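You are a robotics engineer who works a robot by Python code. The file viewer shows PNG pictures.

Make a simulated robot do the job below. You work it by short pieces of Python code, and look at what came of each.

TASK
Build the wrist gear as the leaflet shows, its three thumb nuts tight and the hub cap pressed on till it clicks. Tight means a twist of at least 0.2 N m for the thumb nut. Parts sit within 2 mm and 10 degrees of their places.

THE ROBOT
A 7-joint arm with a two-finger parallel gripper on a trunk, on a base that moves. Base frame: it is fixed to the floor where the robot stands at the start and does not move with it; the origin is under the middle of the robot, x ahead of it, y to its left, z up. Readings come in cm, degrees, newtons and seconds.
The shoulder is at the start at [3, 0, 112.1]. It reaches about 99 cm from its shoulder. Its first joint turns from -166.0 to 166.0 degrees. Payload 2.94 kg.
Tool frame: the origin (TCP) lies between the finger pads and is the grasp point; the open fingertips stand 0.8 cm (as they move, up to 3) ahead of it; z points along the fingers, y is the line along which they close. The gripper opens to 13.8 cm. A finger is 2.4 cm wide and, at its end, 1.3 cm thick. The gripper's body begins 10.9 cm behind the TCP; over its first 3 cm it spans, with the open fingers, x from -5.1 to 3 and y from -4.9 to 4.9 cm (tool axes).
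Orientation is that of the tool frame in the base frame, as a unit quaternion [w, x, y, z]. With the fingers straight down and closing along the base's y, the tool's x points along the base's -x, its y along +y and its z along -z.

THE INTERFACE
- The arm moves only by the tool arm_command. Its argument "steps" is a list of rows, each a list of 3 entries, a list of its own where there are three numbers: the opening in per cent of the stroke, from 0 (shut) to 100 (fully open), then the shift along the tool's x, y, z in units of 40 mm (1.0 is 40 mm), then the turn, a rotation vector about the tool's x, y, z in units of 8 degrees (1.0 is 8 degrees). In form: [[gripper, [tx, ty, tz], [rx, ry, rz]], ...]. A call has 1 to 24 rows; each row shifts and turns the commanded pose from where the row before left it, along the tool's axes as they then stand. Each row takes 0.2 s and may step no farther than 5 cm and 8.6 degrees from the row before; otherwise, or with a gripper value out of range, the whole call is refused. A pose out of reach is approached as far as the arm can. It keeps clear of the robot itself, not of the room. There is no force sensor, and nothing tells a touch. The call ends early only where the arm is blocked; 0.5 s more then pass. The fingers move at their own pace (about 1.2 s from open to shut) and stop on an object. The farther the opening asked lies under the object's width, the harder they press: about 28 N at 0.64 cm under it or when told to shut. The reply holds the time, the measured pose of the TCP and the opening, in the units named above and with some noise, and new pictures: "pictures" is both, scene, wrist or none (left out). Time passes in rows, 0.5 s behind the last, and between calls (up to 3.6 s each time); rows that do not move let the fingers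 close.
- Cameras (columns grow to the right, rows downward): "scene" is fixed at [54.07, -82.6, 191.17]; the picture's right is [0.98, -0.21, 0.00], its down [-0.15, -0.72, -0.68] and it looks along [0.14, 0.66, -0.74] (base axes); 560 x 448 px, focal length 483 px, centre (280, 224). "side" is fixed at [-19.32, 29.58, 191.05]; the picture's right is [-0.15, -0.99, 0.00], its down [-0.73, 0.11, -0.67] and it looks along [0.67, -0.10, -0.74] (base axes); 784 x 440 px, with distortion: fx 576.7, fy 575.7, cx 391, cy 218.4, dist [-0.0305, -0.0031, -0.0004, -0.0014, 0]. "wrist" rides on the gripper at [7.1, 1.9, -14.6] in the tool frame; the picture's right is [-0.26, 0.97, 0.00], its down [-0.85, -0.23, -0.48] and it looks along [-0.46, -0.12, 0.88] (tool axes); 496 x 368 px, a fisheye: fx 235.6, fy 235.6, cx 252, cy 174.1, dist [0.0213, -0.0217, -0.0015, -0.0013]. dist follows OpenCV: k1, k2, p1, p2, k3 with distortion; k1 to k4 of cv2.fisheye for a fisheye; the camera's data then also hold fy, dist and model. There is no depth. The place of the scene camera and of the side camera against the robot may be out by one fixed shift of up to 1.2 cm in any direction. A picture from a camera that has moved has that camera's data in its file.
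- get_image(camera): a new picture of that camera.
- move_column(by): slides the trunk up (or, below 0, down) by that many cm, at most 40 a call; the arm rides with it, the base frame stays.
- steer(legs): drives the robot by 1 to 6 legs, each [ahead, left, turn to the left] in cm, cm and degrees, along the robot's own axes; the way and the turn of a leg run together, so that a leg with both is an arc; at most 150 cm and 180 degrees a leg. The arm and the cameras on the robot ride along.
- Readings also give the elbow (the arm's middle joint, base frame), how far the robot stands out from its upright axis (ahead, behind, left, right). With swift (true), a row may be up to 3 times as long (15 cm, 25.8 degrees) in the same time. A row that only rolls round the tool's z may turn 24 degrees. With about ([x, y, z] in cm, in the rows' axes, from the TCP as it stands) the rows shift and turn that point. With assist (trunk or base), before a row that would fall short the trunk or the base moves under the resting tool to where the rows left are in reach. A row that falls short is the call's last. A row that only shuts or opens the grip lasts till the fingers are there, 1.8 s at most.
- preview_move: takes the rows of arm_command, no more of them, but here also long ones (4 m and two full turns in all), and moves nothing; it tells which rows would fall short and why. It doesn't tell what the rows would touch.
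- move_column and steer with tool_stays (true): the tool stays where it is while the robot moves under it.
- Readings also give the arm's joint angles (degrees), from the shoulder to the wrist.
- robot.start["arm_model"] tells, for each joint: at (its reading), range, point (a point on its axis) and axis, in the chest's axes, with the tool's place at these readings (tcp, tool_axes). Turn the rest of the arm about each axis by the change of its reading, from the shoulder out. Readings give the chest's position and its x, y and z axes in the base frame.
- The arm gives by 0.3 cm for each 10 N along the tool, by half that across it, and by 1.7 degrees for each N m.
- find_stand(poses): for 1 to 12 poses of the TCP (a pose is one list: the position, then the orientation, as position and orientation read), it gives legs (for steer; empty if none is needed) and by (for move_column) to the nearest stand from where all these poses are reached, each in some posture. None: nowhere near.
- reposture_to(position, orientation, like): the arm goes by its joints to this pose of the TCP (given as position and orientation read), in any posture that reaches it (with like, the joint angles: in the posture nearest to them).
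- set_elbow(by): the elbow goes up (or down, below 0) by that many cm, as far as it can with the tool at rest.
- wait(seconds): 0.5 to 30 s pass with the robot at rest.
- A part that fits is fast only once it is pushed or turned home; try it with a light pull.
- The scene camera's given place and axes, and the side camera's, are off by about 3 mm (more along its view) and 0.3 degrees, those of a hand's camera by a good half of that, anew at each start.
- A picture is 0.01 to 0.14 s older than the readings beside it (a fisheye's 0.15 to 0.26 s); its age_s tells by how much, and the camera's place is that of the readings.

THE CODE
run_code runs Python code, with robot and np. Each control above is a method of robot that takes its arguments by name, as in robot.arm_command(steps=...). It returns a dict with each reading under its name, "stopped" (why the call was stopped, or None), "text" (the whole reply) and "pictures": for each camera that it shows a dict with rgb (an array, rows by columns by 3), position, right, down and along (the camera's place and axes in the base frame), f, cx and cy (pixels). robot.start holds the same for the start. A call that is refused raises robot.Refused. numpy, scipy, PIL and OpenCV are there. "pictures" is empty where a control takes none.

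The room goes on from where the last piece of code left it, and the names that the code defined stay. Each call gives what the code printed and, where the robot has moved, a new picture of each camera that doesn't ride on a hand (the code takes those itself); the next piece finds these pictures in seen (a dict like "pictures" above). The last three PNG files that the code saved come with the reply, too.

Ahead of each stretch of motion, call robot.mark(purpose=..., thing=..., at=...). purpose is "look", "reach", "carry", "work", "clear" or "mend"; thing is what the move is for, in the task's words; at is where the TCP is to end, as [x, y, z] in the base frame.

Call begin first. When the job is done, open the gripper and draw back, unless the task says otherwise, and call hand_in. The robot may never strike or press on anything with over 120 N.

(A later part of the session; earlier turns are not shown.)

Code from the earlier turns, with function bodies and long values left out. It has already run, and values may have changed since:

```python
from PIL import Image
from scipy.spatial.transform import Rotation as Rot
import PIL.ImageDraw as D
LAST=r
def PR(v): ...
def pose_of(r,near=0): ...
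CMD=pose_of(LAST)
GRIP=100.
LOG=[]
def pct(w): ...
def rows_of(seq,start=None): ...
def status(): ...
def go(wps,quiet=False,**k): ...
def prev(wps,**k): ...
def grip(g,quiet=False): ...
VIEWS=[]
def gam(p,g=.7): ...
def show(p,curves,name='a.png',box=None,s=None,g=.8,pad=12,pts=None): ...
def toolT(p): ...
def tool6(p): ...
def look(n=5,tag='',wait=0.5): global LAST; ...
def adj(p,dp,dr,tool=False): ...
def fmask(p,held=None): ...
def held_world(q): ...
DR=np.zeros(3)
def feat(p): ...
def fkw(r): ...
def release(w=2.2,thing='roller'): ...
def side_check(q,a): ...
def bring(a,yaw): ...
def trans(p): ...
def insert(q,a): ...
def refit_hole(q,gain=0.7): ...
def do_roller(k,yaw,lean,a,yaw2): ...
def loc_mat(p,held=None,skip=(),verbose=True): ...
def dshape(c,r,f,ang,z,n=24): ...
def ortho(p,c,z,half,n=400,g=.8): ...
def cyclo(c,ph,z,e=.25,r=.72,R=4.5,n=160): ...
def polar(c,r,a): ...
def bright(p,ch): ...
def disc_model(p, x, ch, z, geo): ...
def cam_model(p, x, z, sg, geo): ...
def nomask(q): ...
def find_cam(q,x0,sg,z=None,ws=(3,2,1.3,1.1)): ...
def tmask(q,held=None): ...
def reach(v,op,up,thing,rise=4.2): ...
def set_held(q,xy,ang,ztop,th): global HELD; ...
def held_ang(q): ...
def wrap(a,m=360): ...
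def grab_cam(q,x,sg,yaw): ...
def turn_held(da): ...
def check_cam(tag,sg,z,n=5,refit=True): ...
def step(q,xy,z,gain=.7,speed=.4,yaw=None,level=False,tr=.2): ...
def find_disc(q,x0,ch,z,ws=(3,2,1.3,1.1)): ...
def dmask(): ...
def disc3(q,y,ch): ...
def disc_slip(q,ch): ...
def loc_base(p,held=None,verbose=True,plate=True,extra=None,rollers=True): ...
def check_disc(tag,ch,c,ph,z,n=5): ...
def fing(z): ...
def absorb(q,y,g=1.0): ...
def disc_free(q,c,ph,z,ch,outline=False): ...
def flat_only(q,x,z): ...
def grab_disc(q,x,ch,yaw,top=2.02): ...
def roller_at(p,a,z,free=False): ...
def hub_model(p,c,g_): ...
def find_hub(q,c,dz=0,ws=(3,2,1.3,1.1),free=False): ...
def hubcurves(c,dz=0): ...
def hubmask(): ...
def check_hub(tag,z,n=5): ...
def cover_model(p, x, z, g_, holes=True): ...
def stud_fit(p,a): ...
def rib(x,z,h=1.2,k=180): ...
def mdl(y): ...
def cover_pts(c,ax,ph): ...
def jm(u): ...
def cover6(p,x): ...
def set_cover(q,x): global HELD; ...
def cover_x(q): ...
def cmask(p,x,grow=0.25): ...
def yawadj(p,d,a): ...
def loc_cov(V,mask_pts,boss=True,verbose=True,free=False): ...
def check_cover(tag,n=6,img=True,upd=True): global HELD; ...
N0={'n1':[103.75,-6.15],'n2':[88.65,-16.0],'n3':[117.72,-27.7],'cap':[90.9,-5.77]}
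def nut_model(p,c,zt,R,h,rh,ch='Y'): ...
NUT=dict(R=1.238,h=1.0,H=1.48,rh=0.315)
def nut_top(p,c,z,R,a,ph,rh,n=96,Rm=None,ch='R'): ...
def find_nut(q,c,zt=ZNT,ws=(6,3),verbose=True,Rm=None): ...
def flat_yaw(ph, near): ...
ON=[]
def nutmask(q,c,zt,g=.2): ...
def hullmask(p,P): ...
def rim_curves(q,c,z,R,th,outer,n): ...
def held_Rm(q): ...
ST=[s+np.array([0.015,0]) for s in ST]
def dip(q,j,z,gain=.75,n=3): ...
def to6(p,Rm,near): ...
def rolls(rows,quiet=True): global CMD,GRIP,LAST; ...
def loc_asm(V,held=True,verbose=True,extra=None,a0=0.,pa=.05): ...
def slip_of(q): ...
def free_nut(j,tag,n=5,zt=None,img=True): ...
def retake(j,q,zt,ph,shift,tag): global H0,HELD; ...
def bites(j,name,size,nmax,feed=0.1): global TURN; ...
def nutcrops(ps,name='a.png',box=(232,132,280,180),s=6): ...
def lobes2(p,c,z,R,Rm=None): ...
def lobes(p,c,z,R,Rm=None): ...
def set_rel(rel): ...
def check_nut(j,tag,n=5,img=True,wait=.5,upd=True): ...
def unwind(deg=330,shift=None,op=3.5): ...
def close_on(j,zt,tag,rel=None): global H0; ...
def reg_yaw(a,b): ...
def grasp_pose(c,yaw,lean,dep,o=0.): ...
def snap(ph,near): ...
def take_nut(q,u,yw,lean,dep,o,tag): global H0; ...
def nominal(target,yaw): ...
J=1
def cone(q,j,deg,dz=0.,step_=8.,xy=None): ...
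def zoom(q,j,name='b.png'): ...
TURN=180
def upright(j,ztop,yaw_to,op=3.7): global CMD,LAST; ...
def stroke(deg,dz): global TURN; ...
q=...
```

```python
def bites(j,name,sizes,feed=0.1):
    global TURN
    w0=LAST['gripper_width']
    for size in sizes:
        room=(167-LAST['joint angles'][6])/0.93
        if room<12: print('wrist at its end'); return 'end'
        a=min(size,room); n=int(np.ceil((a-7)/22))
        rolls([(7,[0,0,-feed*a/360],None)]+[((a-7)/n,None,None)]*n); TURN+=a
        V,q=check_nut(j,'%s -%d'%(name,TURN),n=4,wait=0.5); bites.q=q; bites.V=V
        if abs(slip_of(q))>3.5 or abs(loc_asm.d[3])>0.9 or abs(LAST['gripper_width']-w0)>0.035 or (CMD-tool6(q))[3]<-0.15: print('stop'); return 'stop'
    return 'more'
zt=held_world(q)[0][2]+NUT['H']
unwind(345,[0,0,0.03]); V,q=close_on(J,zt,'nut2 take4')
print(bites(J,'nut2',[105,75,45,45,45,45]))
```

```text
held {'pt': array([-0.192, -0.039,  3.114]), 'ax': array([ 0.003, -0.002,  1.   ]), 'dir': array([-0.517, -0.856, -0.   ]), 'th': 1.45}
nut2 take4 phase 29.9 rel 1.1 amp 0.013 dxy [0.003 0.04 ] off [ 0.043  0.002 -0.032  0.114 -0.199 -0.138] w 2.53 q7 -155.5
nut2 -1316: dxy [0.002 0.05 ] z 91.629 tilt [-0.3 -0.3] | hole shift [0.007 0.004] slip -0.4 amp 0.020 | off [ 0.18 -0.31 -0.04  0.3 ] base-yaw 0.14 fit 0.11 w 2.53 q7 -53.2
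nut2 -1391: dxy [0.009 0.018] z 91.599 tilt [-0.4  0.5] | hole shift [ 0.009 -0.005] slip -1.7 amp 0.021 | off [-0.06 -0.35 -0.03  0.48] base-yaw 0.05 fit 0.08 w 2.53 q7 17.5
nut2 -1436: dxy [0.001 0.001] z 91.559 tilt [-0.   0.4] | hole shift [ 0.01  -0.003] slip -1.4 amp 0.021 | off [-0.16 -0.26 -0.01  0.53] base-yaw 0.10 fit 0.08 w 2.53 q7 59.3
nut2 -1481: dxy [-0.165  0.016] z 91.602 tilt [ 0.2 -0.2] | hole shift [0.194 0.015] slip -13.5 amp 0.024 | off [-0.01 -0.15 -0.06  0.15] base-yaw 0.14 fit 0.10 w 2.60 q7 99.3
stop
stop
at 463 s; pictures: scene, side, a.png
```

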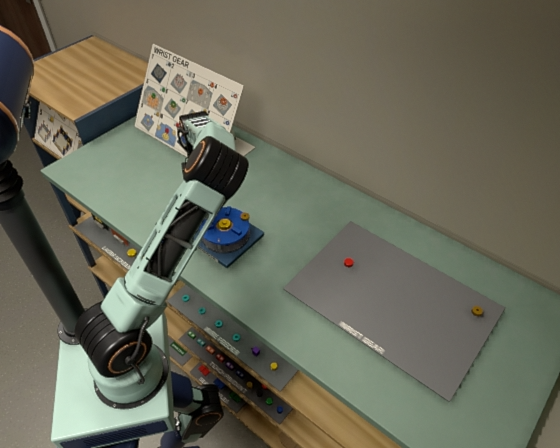

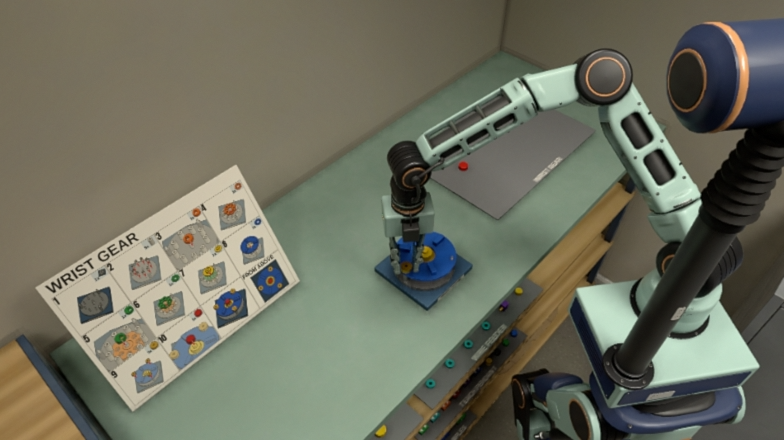

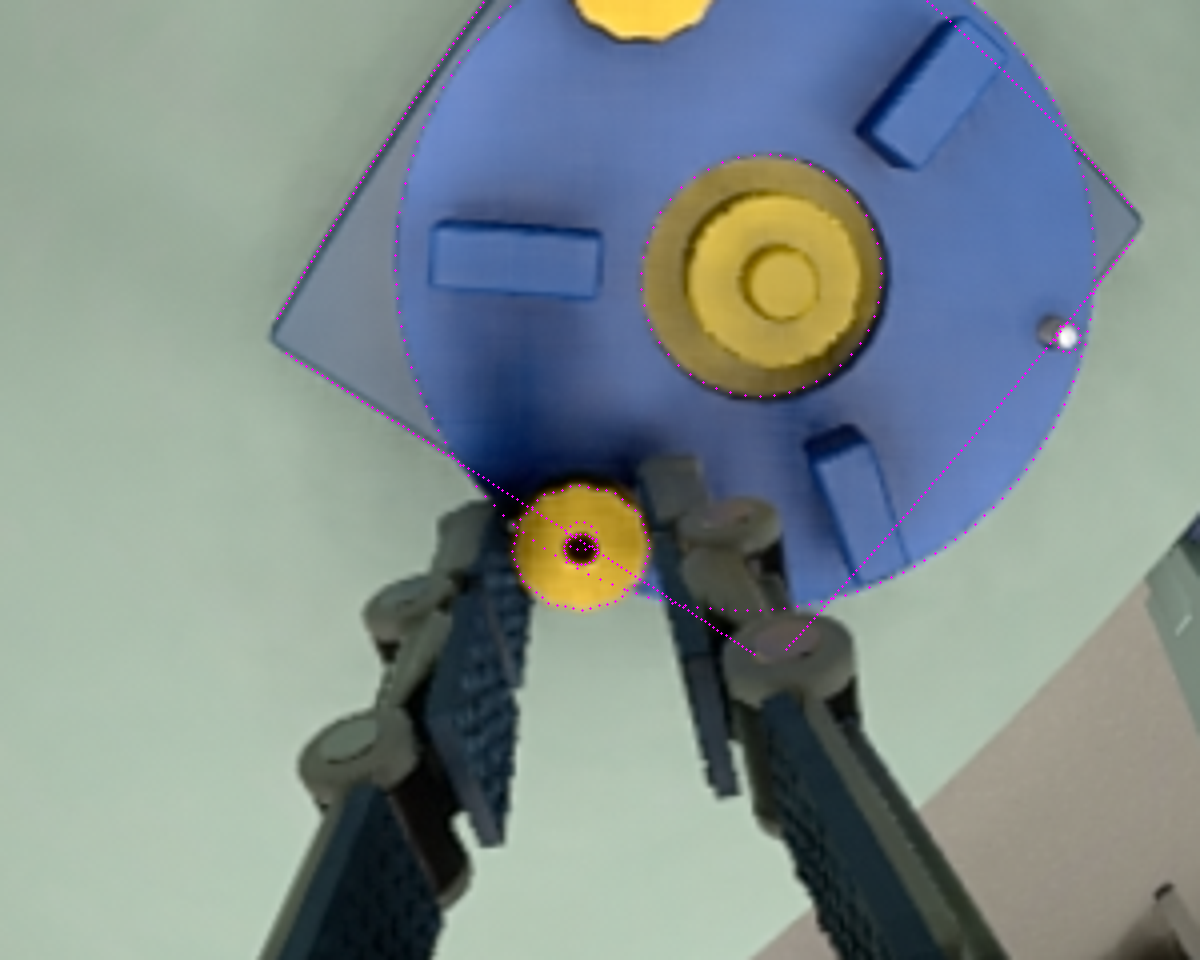

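```python
def final_twist(j,name,deg):
    ph_a=find_nut.lb[0]; n=int(np.ceil(deg/5))
    rolls([(deg/n,None,None)]*n)
    VA,qA=check_nut(j,name+' final',n=8,wait=0.7); ph_b=find_nut.lb[0]
    print('nut phase %.1f -> %.1f, rel %.1f'%(ph_a,ph_b,(ph_b-tool6(qA)[3])%30)); return VA,qA
def let_go(j,name,VA,qA):
    release(3.6,'thumb nut')
    V,q,zt,ph=free_nut(j,name+' done',n=8,zt=93.05)
    sb=tool6(qA)[3]-tool6(q)[3]; print('spring-back %.2f deg = %.2f N m; q7'%(sb,sb/1.7),VA['r']['joint angles'][6],LAST['joint angles'][6]); return V,q
VA,qA=final_twist(J,'nut2',24)
```

```text
nut2 final: dxy [-0.151  0.074] z 91.676 tilt [ 0.2 -0.1] | hole shift [0.213 0.009] slip 11.2 amp 0.026 | off [ 0.   -0.13 -0.14  0.28] base-yaw 0.07 fit 0.13 w 2.60 q7 121.0
nut phase 16.4 -> 16.9, rel 12.3
at 466 s; pictures: scene, side, a.png
```

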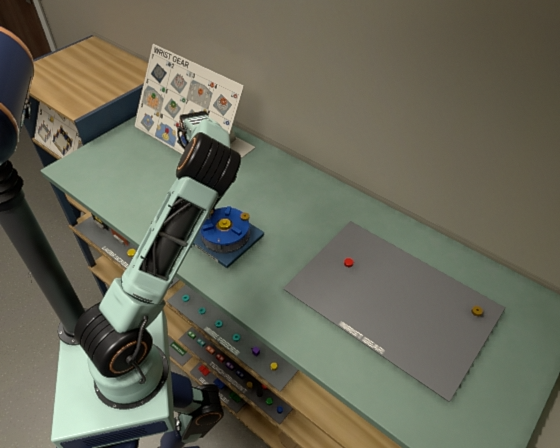

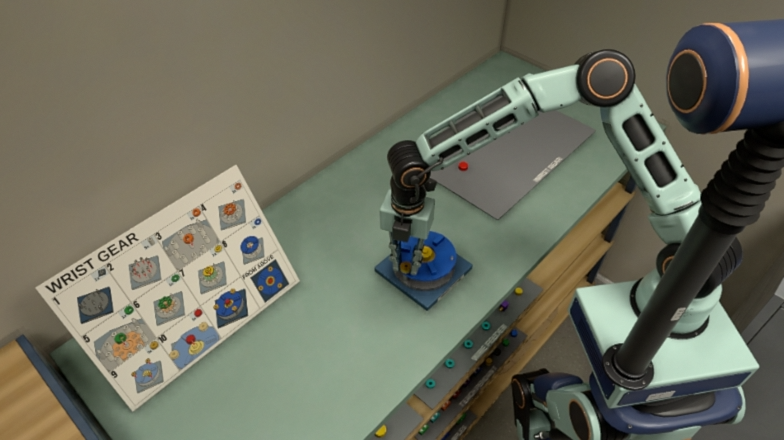

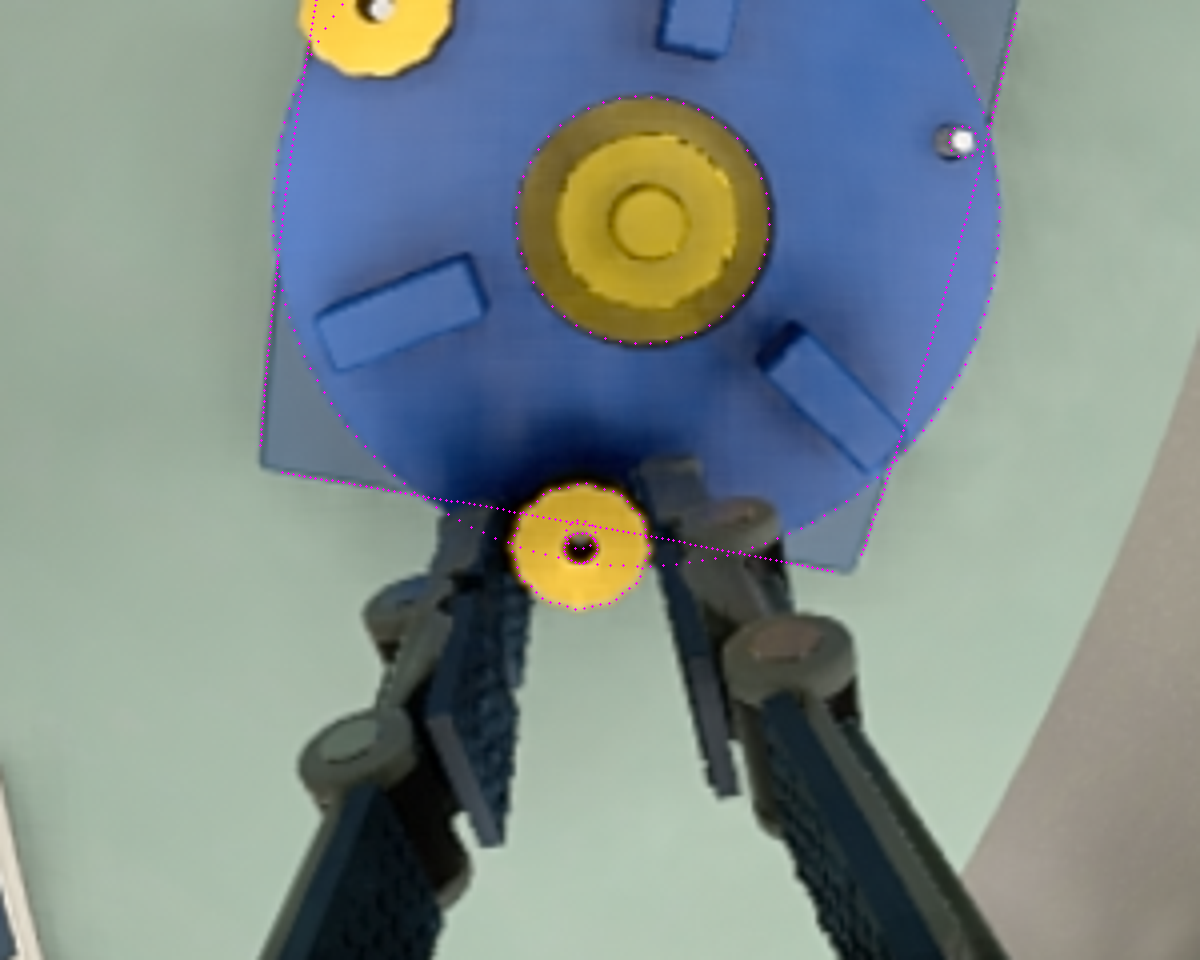

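```python
V,q=let_go(J,'nut2',VA,qA); print(pose_of(VA['r'],CMD[3])-CMD,pose_of(LAST,CMD[3])-CMD,VA['r']['joint angles'],LAST['joint angles'])
```

```text
loc_asm [ 0.234  0.321 -0.006  0.022] med 0.111 n 212 [80, 82, 50]
nut2 done: top 93.044 R 1.282 dxy [0.007 0.009] phase 18.0 amp 0.023 | in tool [-0.038  0.039  1.687] flat-off -1.6 | off [-0.038 -0.172 -0.076  0.324  0.008  0.252] q7 121.1
spring-back 0.04 deg = 0.03 N m; q7 121.0 121.1
[ 0.073 -0.055  0.025 -0.301 -0.162  0.198] [ 0.043 -0.075  0.095 -0.165  0.05  -0.224] [-30.4, 44.9, 53.1, 94.0, 140.1, -62.1, 121.0] [-30.1, 44.7, 53.2, 94.5, 140.0, -61.4, 121.1]
at 468 s; pictures: scene, side, a.png
```

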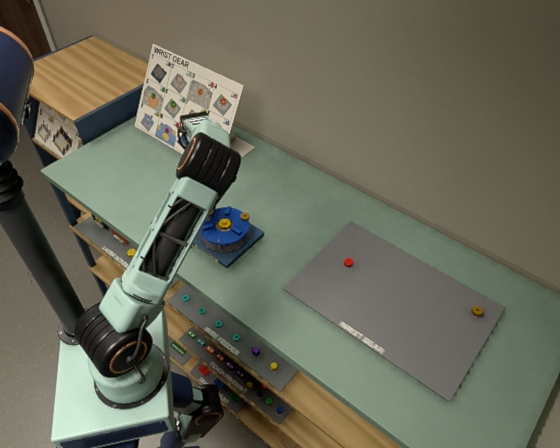

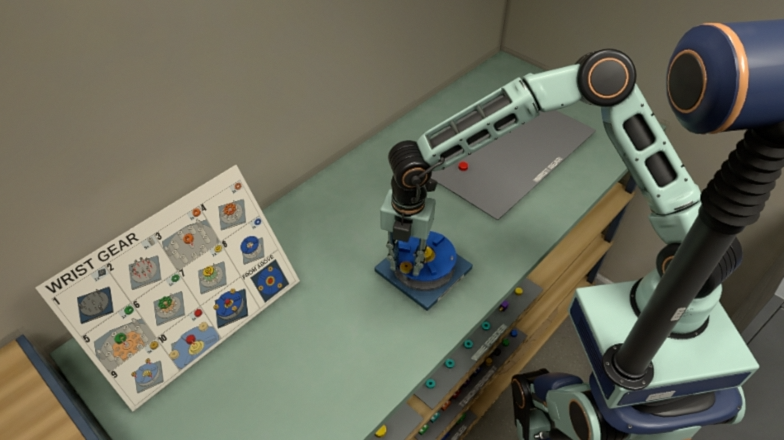

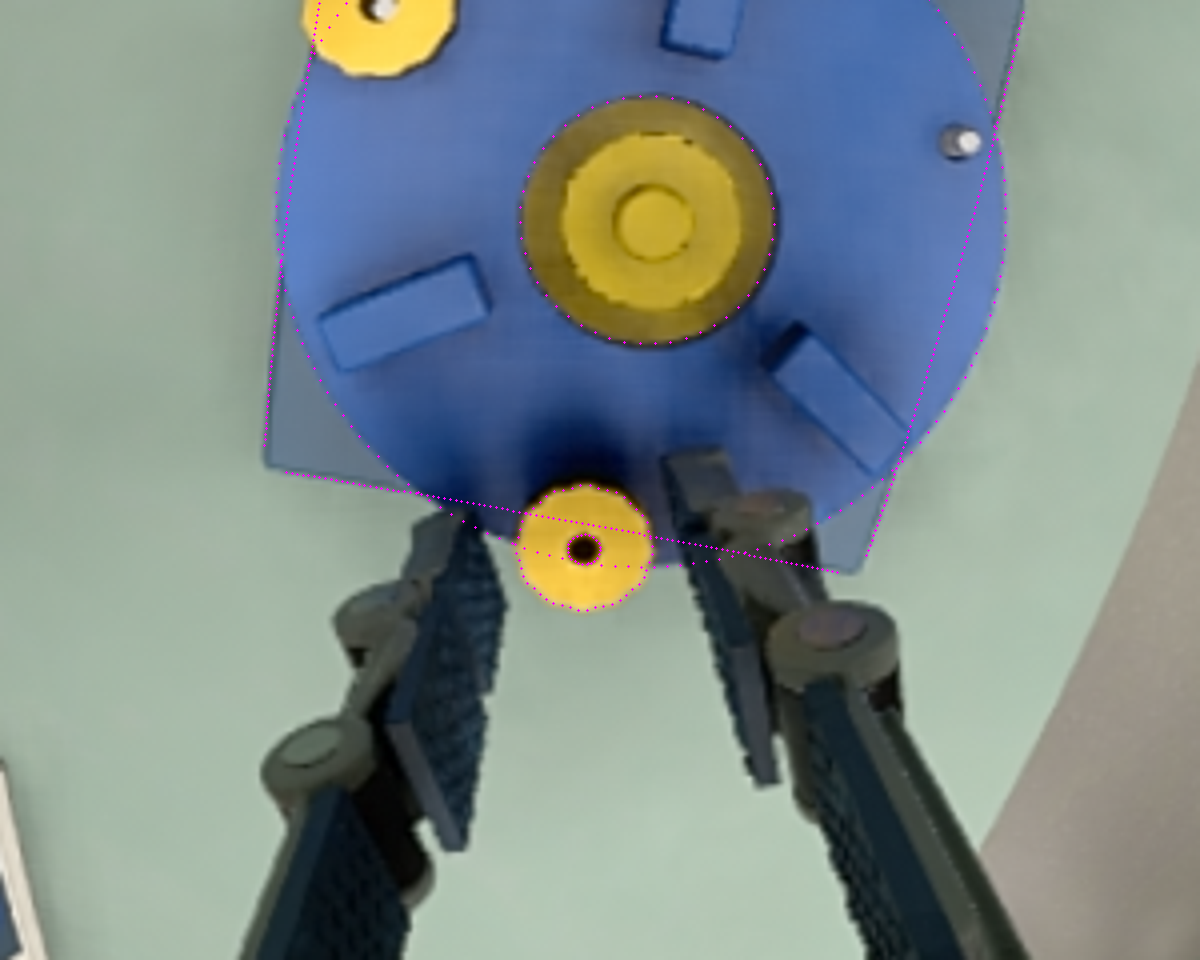

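```python
def fk_full(r):
    am=robot.start['arm_model']; T=np.eye(4); 
    for i in range(7):
        ax=np.array(am['axis'][i]); ax=ax/np.linalg.norm(ax); pnt=np.array(am['point'][i]); Rm=Rot.from_rotvec(ax*np.radians(r['joint angles'][i]-am['at'][i])).as_matrix()
        M=np.eye(4); M[:3,:3]=Rm; M[:3,3]=pnt-Rm@pnt; T=T@M
    return T[:3,:3]@np.array(am['tool_axes']).T
print([k for k in LAST.keys()])
for c,g,r in LOG[-75:]:
    m=pose_of(r,c[3]); Rf=fk_full(r); yf=to6(np.zeros(3),Rf,c[3])[3]
    print('t %.1f yaw %.0f lag read %.2f fk %.2f w %.2f ask %.1f'%(r['time_s'],c[3],m[3]-c[3],yf-c[3],r['gripper_width'],g*.138))
```

```text
['stopped', 'text', 'time_s', 'position', 'orientation', 'gripper_width', 'joint angles', 'elbow', 'trunk travel left (down, up)', 'robot x, y, heading', 'stands out', 'chest position', 'chest axes', 'pictures']
t 323.4 yaw -260 lag read 0.07 fk -0.36 w 3.52 ask 3.5
t 327.0 yaw 70 lag read -0.11 fk -0.43 w 3.52 ask 3.5
t 327.9 yaw 70 lag read -0.36 fk -0.65 w 3.52 ask 3.5
t 328.7 yaw 70 lag read 0.21 fk -0.15 w 2.60 ask 1.6
t 330.4 yaw 30 lag read -0.09 fk -0.40 w 2.60 ask 1.6
t 331.9 yaw -10 lag read -0.21 fk -0.45 w 2.60 ask 1.6
t 333.4 yaw -50 lag read -0.05 fk -0.45 w 2.60 ask 1.6
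t 334.9 yaw -90 lag read 0.16 fk -0.37 w 2.60 ask 1.6
t 336.3 yaw -130 lag read -0.05 fk -0.34 w 2.60 ask 1.6
t 337.8 yaw -170 lag read -0.48 fk -0.81 w 2.60 ask 1.6
t 339.2 yaw -210 lag read 0.09 fk -0.15 w 2.60 ask 1.6
t 340.8 yaw -250 lag read -0.05 fk -0.36 w 2.60 ask 1.6
t 342.3 yaw -269 lag read 0.05 fk -0.36 w 2.60 ask 1.6
t 343.6 yaw -269 lag read -0.11 fk -0.43 w 3.51 ask 3.5
t 347.2 yaw 61 lag read 0.17 fk -0.13 w 3.51 ask 3.5
t 348.0 yaw 61 lag read 0.17 fk -0.25 w 2.61 ask 1.6
t 349.7 yaw 21 lag read -0.09 fk -0.48 w 2.61 ask 1.6
t 351.3 yaw -19 lag read -0.05 fk -0.47 w 2.61 ask 1.6
t 353.0 yaw -59 lag read -0.09 fk -0.50 w 2.61 ask 1.6
t 354.9 yaw -99 lag read -0.42 fk -0.79 w 2.61 ask 1.6
t 356.4 yaw -139 lag read -0.25 fk -0.54 w 2.61 ask 1.6
t 357.9 yaw -179 lag read -0.14 fk -0.42 w 2.61 ask 1.6
t 359.6 yaw -219 lag read 0.03 fk -0.41 w 2.61 ask 1.6
t 361.1 yaw -259 lag read 0.11 fk -0.47 w 2.61 ask 1.6
t 362.3 yaw -259 lag read -0.30 fk -0.61 w 3.52 ask 3.5
t 366.2 yaw 71 lag read 0.02 fk -0.35 w 3.52 ask 3.5
t 366.8 yaw 71 lag read 0.02 fk -0.26 w 2.60 ask 1.6
t 368.3 yaw 31 lag read 0.03 fk -0.49 w 2.60 ask 1.6
t 370.0 yaw -9 lag read -0.24 fk -0.59 w 2.60 ask 1.6
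t 371.5 yaw -49 lag read -0.29 fk -0.57 w 2.60 ask 1.6
t 373.0 yaw -89 lag read -0.20 fk -0.57 w 2.60 ask 1.6
t 374.6 yaw -129 lag read -0.03 fk -0.44 w 2.60 ask 1.6
t 376.1 yaw -169 lag read -0.16 fk -0.47 w 2.60 ask 1.6
t 377.7 yaw -209 lag read -0.37 fk -0.63 w 2.60 ask 1.6
t 379.3 yaw -249 lag read -0.24 fk -0.50 w 2.60 ask 1.6
t 380.8 yaw -268 lag read -0.04 fk -0.39 w 2.60 ask 1.6
t 381.9 yaw -268 lag read -0.04 fk -0.46 w 3.47 ask 3.5
t 385.6 yaw 62 lag read 0.09 fk -0.13 w 3.53 ask 3.5
t 386.1 yaw 62 lag read 0.09 fk -0.22 w 2.59 ask 1.6
t 387.8 yaw 21 lag read -0.07 fk -0.39 w 2.59 ask 1.6
t 389.4 yaw -18 lag read -0.39 fk -0.65 w 2.59 ask 1.6
t 391.1 yaw -58 lag read -0.07 fk -0.37 w 2.59 ask 1.6
t 392.6 yaw -98 lag read -0.26 fk -0.56 w 2.59 ask 1.6
t 394.1 yaw -139 lag read -0.03 fk -0.39 w 2.59 ask 1.6
t 395.8 yaw -178 lag read 0.22 fk -0.15 w 2.52 ask 1.6
t 397.2 yaw -192 lag read 0.68 fk 0.35 w 2.60 ask 1.6
t 398.5 yaw -192 lag read -0.02 fk -0.51 w 3.61 ask 3.6
t 402.4 yaw -161 lag read -0.23 fk -0.63 w 3.80 ask 3.9
t 404.1 yaw -161 lag read 0.00 fk -0.52 w 3.80 ask 3.9
t 405.3 yaw -161 lag read -0.01 fk -0.44 w 2.51 ask 1.6
t 410.3 yaw -50 lag read 0.22 fk -0.22 w 2.51 ask 1.6
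t 411.7 yaw -50 lag read 0.23 fk -0.29 w 2.51 ask 1.6
t 413.3 yaw -50 lag read 0.23 fk -0.20 w 2.51 ask 1.6
t 419.0 yaw -230 lag read -0.16 fk -0.49 w 2.51 ask 1.6
t 420.1 yaw -230 lag read -0.25 fk -0.60 w 3.63 ask 3.7
t 423.9 yaw 85 lag read 0.06 fk -0.25 w 3.63 ask 3.7
t 425.2 yaw 85 lag read -0.11 fk -0.58 w 2.59 ask 1.6
t 429.3 yaw -250 lag read -0.46 fk -0.72 w 2.59 ask 1.6
t 430.3 yaw -250 lag read 0.11 fk -0.21 w 3.50 ask 3.5
t 434.0 yaw 95 lag read -0.06 fk -0.51 w 3.52 ask 3.5
t 434.7 yaw 95 lag read -0.13 fk -0.41 w 2.55 ask 1.6
t 439.0 yaw -255 lag read -0.46 fk -0.62 w 2.55 ask 1.6
t 440.2 yaw -255 lag read -0.21 fk -0.57 w 3.43 ask 3.5
t 443.9 yaw 90 lag read -0.00 fk -0.30 w 3.43 ask 3.5
t 444.6 yaw 90 lag read -0.00 fk -0.31 w 2.61 ask 1.6
t 448.9 yaw -256 lag read -0.55 fk -0.91 w 2.61 ask 1.6
t 450.3 yaw -256 lag read -0.22 fk -0.49 w 3.47 ask 3.5
t 454.0 yaw 89 lag read -0.09 fk -0.43 w 3.56 ask 3.5
t 454.7 yaw 89 lag read -0.01 fk -0.33 w 2.53 ask 1.6
t 456.9 yaw -16 lag read -0.42 fk -0.83 w 2.53 ask 1.6
t 459.0 yaw -91 lag read -0.33 fk -0.73 w 2.53 ask 1.6
t 461.1 yaw -136 lag read -0.54 fk -0.85 w 2.53 ask 1.6
t 462.7 yaw -181 lag read -0.02 fk -0.43 w 2.60 ask 1.6
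t 464.7 yaw -205 lag read -0.16 fk -0.51 w 2.60 ask 1.6
t 467.1 yaw -205 lag read -0.16 fk -0.61 w 3.60 ask 3.6
at 468 s; pictures: none, as the robot has not moved
```

```python
def lagnow():
    m=pose_of(LAST,CMD[3]); return m[3]-CMD[3], to6(np.zeros(3),fk_full(LAST),CMD[3])[3]-CMD[3]
robot.mark(purpose='work',thing='thumb nut',at=[*map(float,CMD[:3])])
rolls([(-7,None,None),(-7,None,None)])
V,q=close_on(J,93.03,'nut2 proof take'); print('lag',lagnow()); y0=(CMD-tool6(q))[3]
for k in range(4):
    rolls([(1.5,None,None),(1.5,None,None)]); l=lagnow()
    VA,qA=check_nut(J,'nut2 proof %d'%(3*k+3),n=6,wait=0.5,img=False); print('   lag at once %.2f %.2f, later %.2f %.2f'%(*l,*lagnow()),'nut phase %.1f'%find_nut.lb[0])
    if (CMD-tool6(qA))[3]<-0.45: break
```

```text
held {'pt': array([-0.131, -0.025,  3.25 ]), 'ax': array([0.001, 0.006, 1.   ]), 'dir': array([ 0.874, -0.486,  0.002]), 'th': 1.45}
nut2 proof take phase 17.7 rel 29.1 amp 0.022 dxy [ 0.001 -0.001] off [-0.113 -0.089 -0.174  0.288 -0.053  0.334] w 2.53 q7 108.5
lag (np.float64(-0.23495695698591135), np.float64(-0.6543336041173688))
nut2 proof 3: dxy [-0.022  0.002] z 91.554 tilt [ 0.1 -0.4] | hole shift [ 0.007 -0.002] slip 1.8 amp 0.022 | off [-0.08 -0.11 -0.15 -0.18] base-yaw 0.15 fit 0.09 w 2.53 q7 110.8
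   lag at once 0.23 -0.06, later 0.11 -0.21 nut phase 16.9
nut2 proof 6: dxy [-0.066  0.021] z 91.561 tilt [ 0.2 -0.4] | hole shift [0.063 0.   ] slip 5.2 amp 0.025 | off [-0.03 -0.12 -0.16 -0.05] base-yaw 0.11 fit 0.11 w 2.57 q7 113.7
   lag at once 0.22 -0.07, later -0.01 -0.24 nut phase 17.2
nut2 proof 9: dxy [-0.125  0.04 ] z 91.565 tilt [-0.2 -0.4] | hole shift [0.116 0.004] slip 7.2 amp 0.023 | off [ 0.01 -0.13 -0.16 -0.04] base-yaw 0.12 fit 0.11 w 2.57 q7 116.1
   lag at once 0.21 -0.16, later 0.09 -0.31 nut phase 16.2
nut2 proof 12: dxy [-0.171  0.067] z 91.556 tilt [-0.2 -0.2] | hole shift [ 0.148 -0.011] slip 10.8 amp 0.024 | off [ 0.06 -0.15 -0.15 -0.03] base-yaw 0.10 fit 0.12 w 2.61 q7 118.8
   lag at once 0.17 -0.25, later 0.06 -0.46 nut phase 16.8
at 475 s; pictures: scene, side
```

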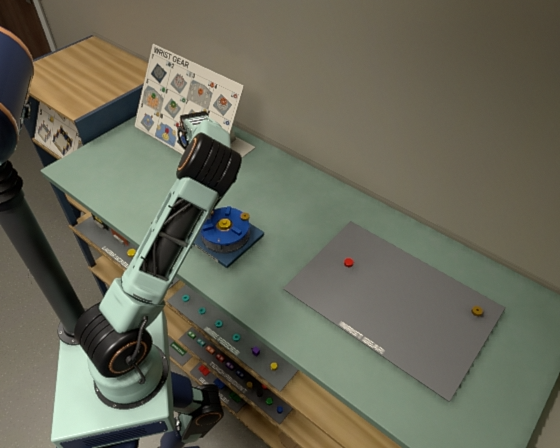

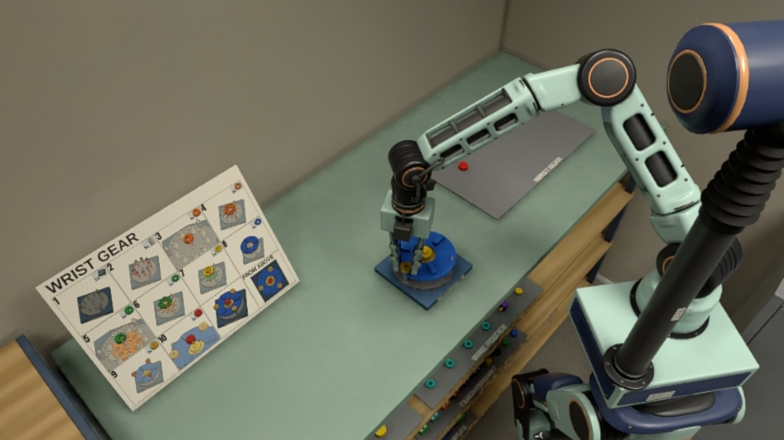

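```python
V,q=let_go(J,'nut2b',VA,qA); print('lag',lagnow())
```

```text
loc_asm [0.214 0.287 0.116 0.178] med 0.106 n 208 [74, 84, 50]
nut2b done: top 93.043 R 1.277 dxy [0.003 0.004] phase 16.8 amp 0.027 | in tool [-0.066 -0.019  1.757] flat-off -5.0 | off [-0.048 -0.113 -0.145  0.072 -0.176  0.064] q7 118.7
spring-back 0.10 deg = 0.06 N m; q7 118.8 118.7
lag (np.float64(-0.052336146235802516), np.float64(-0.4571666259784024))
at 476 s; pictures: scene, side, a.png
```

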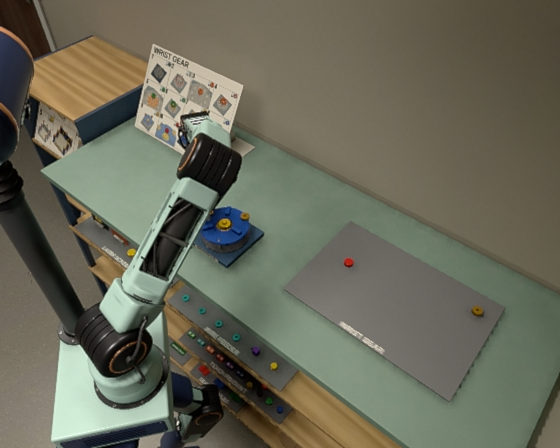

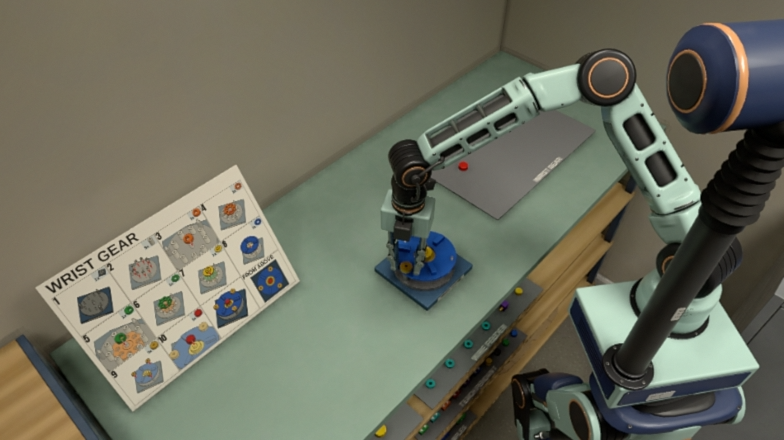

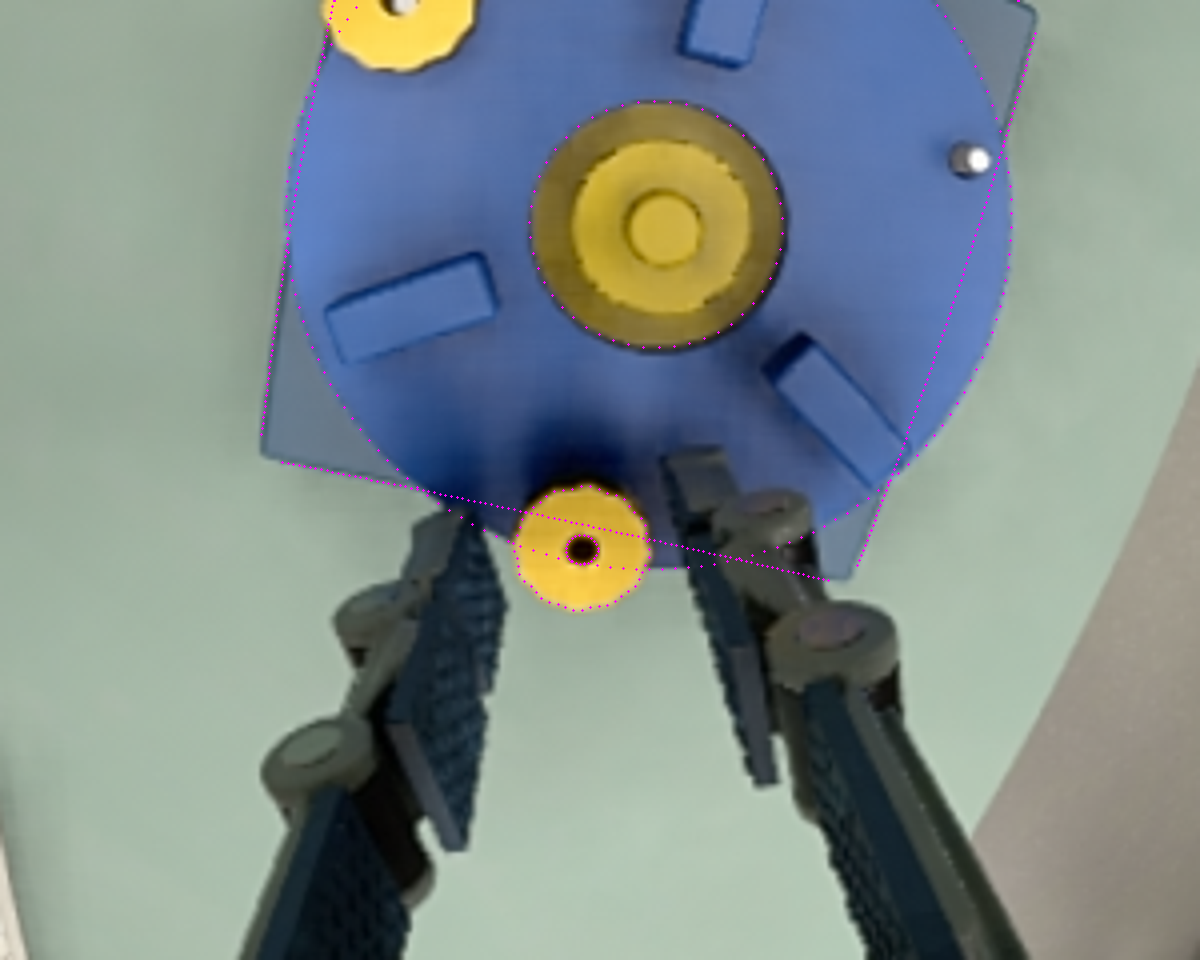

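```python
idx={p['tag']:i for i,p in enumerate(VIEWS)}
tags=['nut1 -1528','nut1 -1568','nut1 extra','nut1 extra rest','nut2 -1436','nut2 -1481','nut2 final','nut2 proof take','nut2 proof 3','nut2 proof 6','nut2 proof 9','nut2 proof 12']
ims=[]
for t_ in tags:
    p=VIEWS[idx[t_]]; im=Image.fromarray(gam(p,.6)).crop((210,122,300,192)).resize((450,350),Image.BICUBIC); d=D.Draw(im); d.text((2,2),t_+' w%.2f'%p['r']['gripper_width'],fill=(255,255,255))
    for yy in (60,115): d.line([0,yy,450,yy],fill=(255,0,255))
    ims.append(im)
W=Image.new('RGB',(450*3,350*4))
for i,im in enumerate(ims): W.paste(im,(450*(i%3),350*(i//3)))
W.save('a.png')
```

```text
at 476 s; pictures: a.png
```

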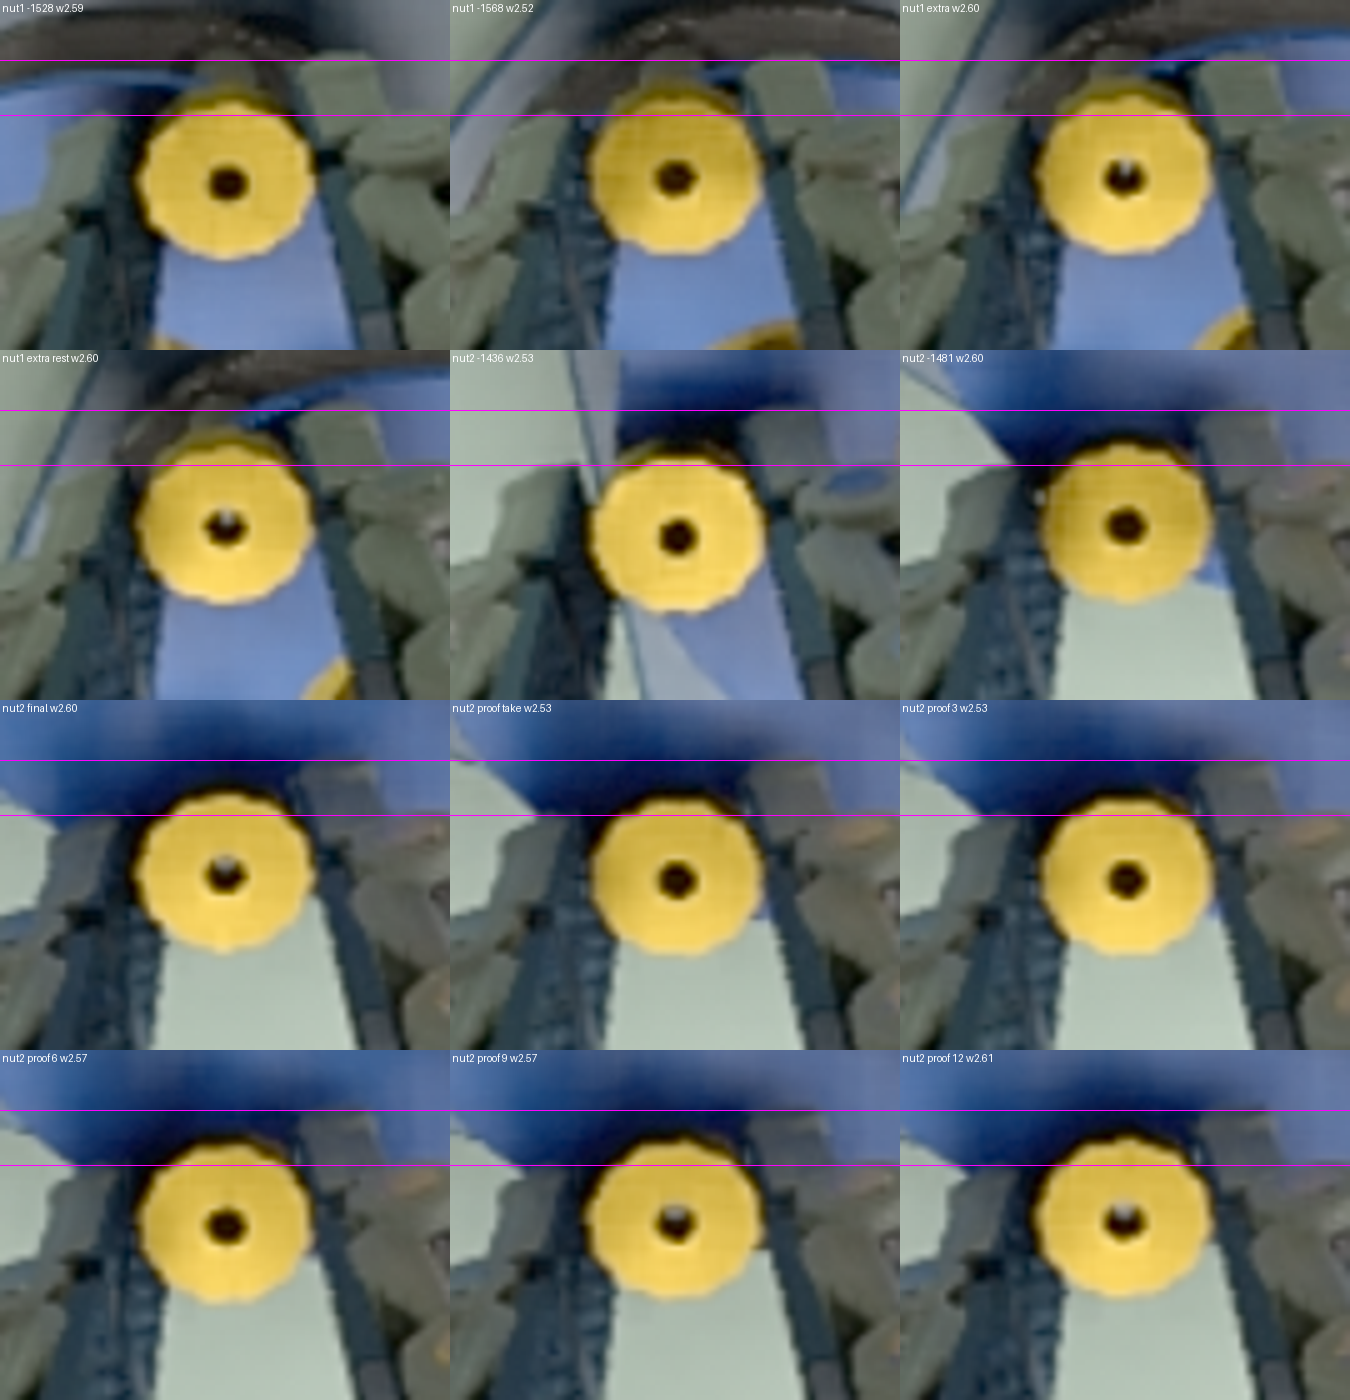

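```python
ON.append(1)
for lean in (-26,-28,-30,-32,-34):
    v=grasp_pose(N0['n3'],-179,lean,.53,.35)
    r=robot.preview_move(steps=rows_of([(CMD+[0,0,4,0,0,0],GRIP),(v+[0,0,3,0,0,0],GRIP),(v+[0.5,0,0,0,0,0],GRIP)])); print(lean,v,r['text'][:160])
# the cone at the near stud
piv=np.array([0.,0,3.]); seq=[(CMD+[0,0,4,0,0,0],GRIP)]
for yw_ in np.arange(-80,-231,-10):
    v=np.array([0,0,0,yw_,-32,0.]); v[:3]=np.r_[ST[2],92.0]-PR(v)@piv; seq.append((v,GRIP))
print(robot.preview_move(steps=rows_of(seq))['text'][:400])
```

```text
-26 [ 117.08   -28.114   89.37  -179.     -26.       0.   ] every row is in reach
-28 [ 116.997  -28.116   89.327 -179.     -28.       0.   ] every row is in reach
-30 [ 116.915  -28.117   89.282 -179.     -30.       0.   ] every row is in reach
-32 [ 116.835  -28.119   89.234 -179.     -32.       0.   ] every row is in reach
-34 [ 116.757  -28.12    89.184 -179.     -34.       0.   ] every row is in reach
every row is in reach
at 476 s; pictures: scene, side
```

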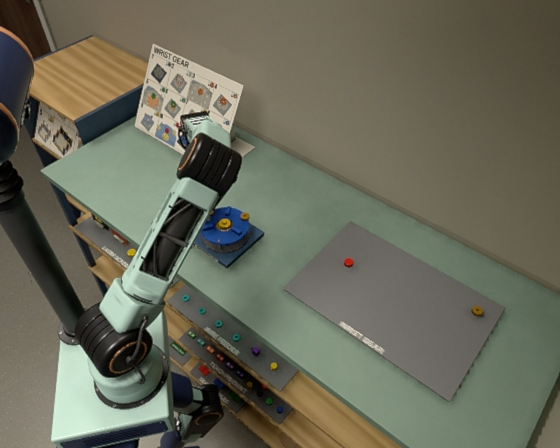

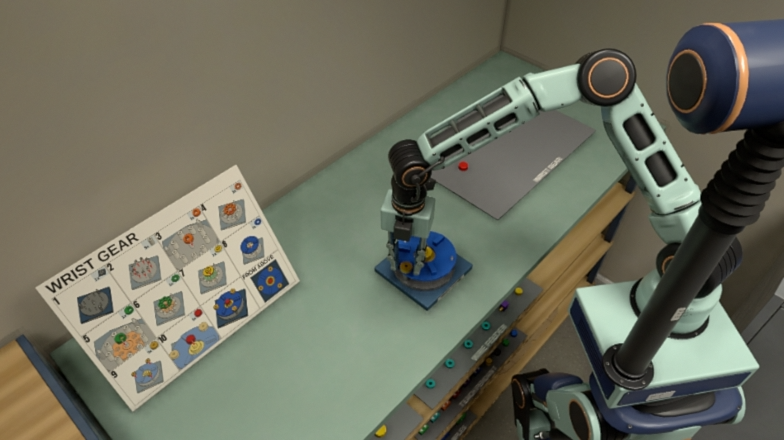

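```python
yw=snap(1.0,-179); v=grasp_pose(N0['n3'],yw,-29,.58,.35)
wps=reach(v,3.9,1.8,'thumb nut',rise=3.2); 
wps[-1]=(wps[-1][0]+[-0.1,0.25,-0.1,0,0,0],None,2.0)
prev(wps); go(wps)
V=look(5,'n3 hover'); feat(V); V['mask']=fmask(V,None); q=adj(V,np.zeros(3),DR)
u,cv=find_nut(q,N0['n3']); tp,R=toolT(q); print(tool6(q),'vs grasp',tool6(q)-grasp_pose(u,yw,-29,.58,.35),'read z',LAST['position'][2],fkw(LAST)[2])
show(q,cv,'a.png',box=(170,70,350,230),s=6)
```

```text
23 rows; every row is in reach
t 481.4 meas [ 116.7    -28.29    91.47  -179.271  -29.184    0.071] err [-0.356 -0.324  0.235 -0.271 -0.184  0.071] w 3.83 q [11.9, 74.1, 49.3, 40.4, 120.8, -51.1, 22.7] chest [31.62, -32.67, 112.05]
nut [117.728 -27.985   1.275   0.316] med 0.155 n 120 hole-rim [ 0.003 -0.001] lobes ph 1.3 amp 0.023 R 1.275 n 457
[ 116.596  -28.396   91.461 -179.493  -29.153   -0.024] vs grasp [-0.187 -0.394  2.206 -0.493 -0.153 -0.024] read z 91.49 91.33896199131601
at 482 s; pictures: scene, side, a.png
```

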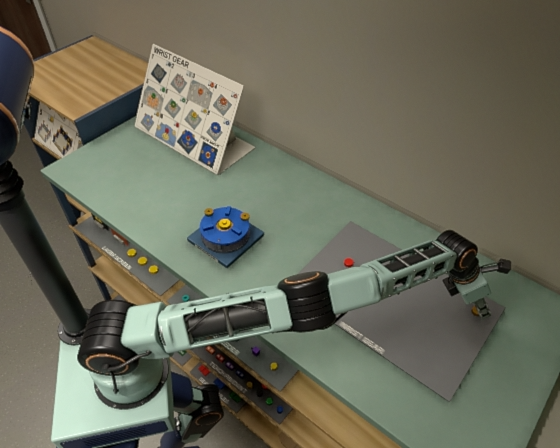

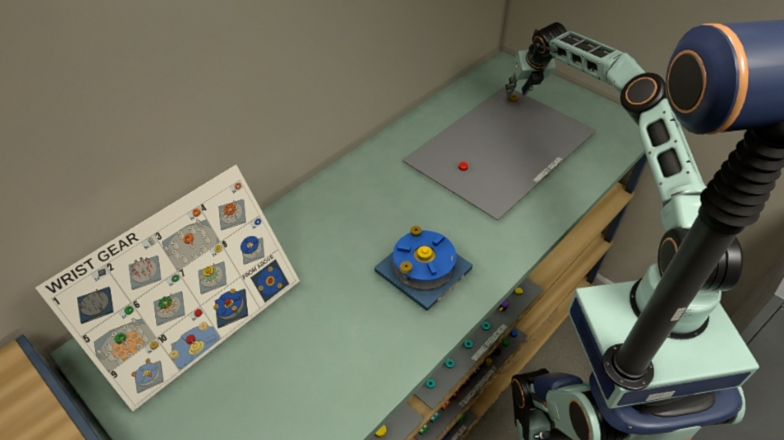

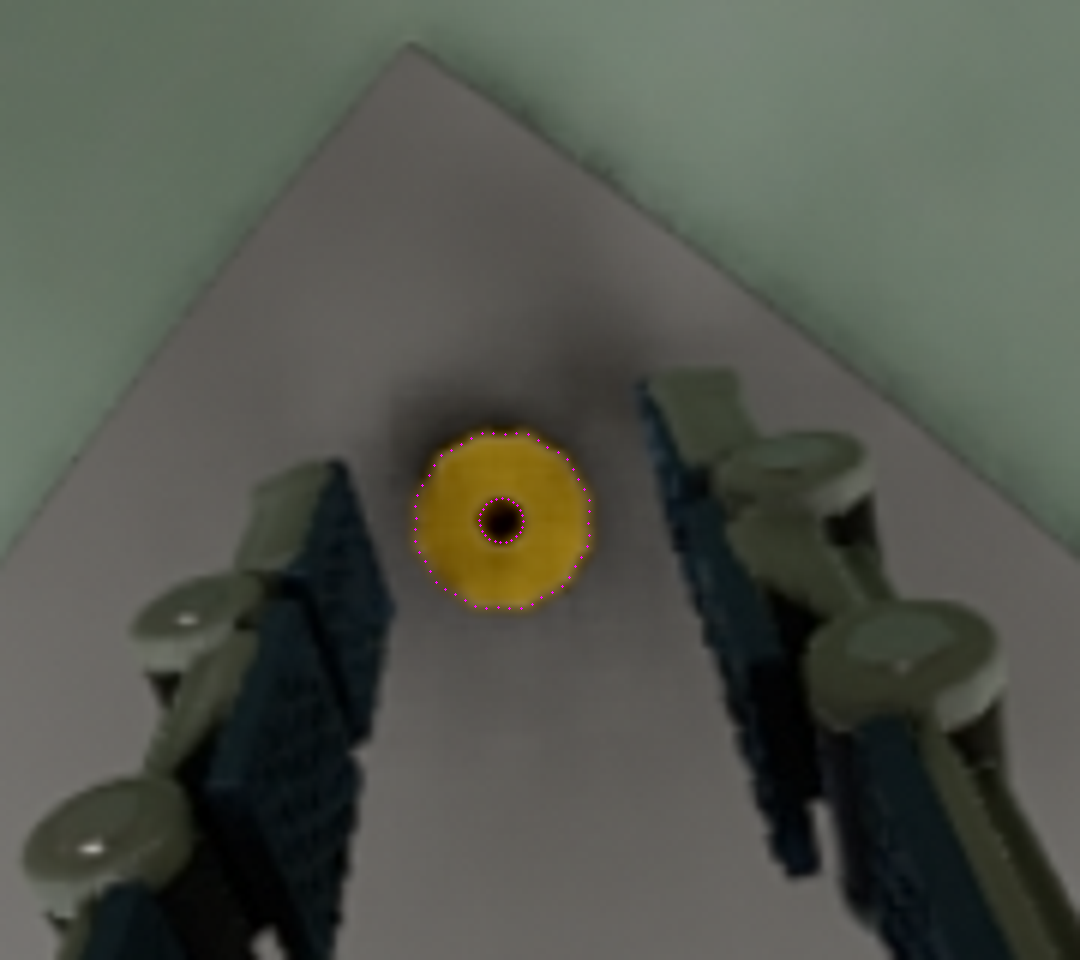

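```python
V,q,u=take_nut(q,u,yw,-29,.52,.35,'n3')
```

```text
nut [117.831 -28.026   1.275   0.316] med 0.163 n 120 hole-rim [0.005 0.003] lobes ph 1.2 amp 0.021 R 1.275 n 537
pose error [-0.086 -0.211 -0.308 -0.121  0.318 -0.134]
Traceback (most recent call last):
  File "code154", line 1, in <module>
    V,q,u=take_nut(q,u,yw,-29,.52,.35,'n3')
          ~~~~~~~~^^^^^^^^^^^^^^^^^^^^^^^^^
  File "code137", line 8, in take_nut
    if np.abs(err_[:3]).max()>0.25: show(q,cv,'a.png',box=(190,90,330,210),s=8); raise RuntimeError('check')
                                                                                 ^^^^^^^^^^^^^^^^^^^^^^^^^^^
RuntimeError: check
at 484 s; pictures: scene, side, a.png
```

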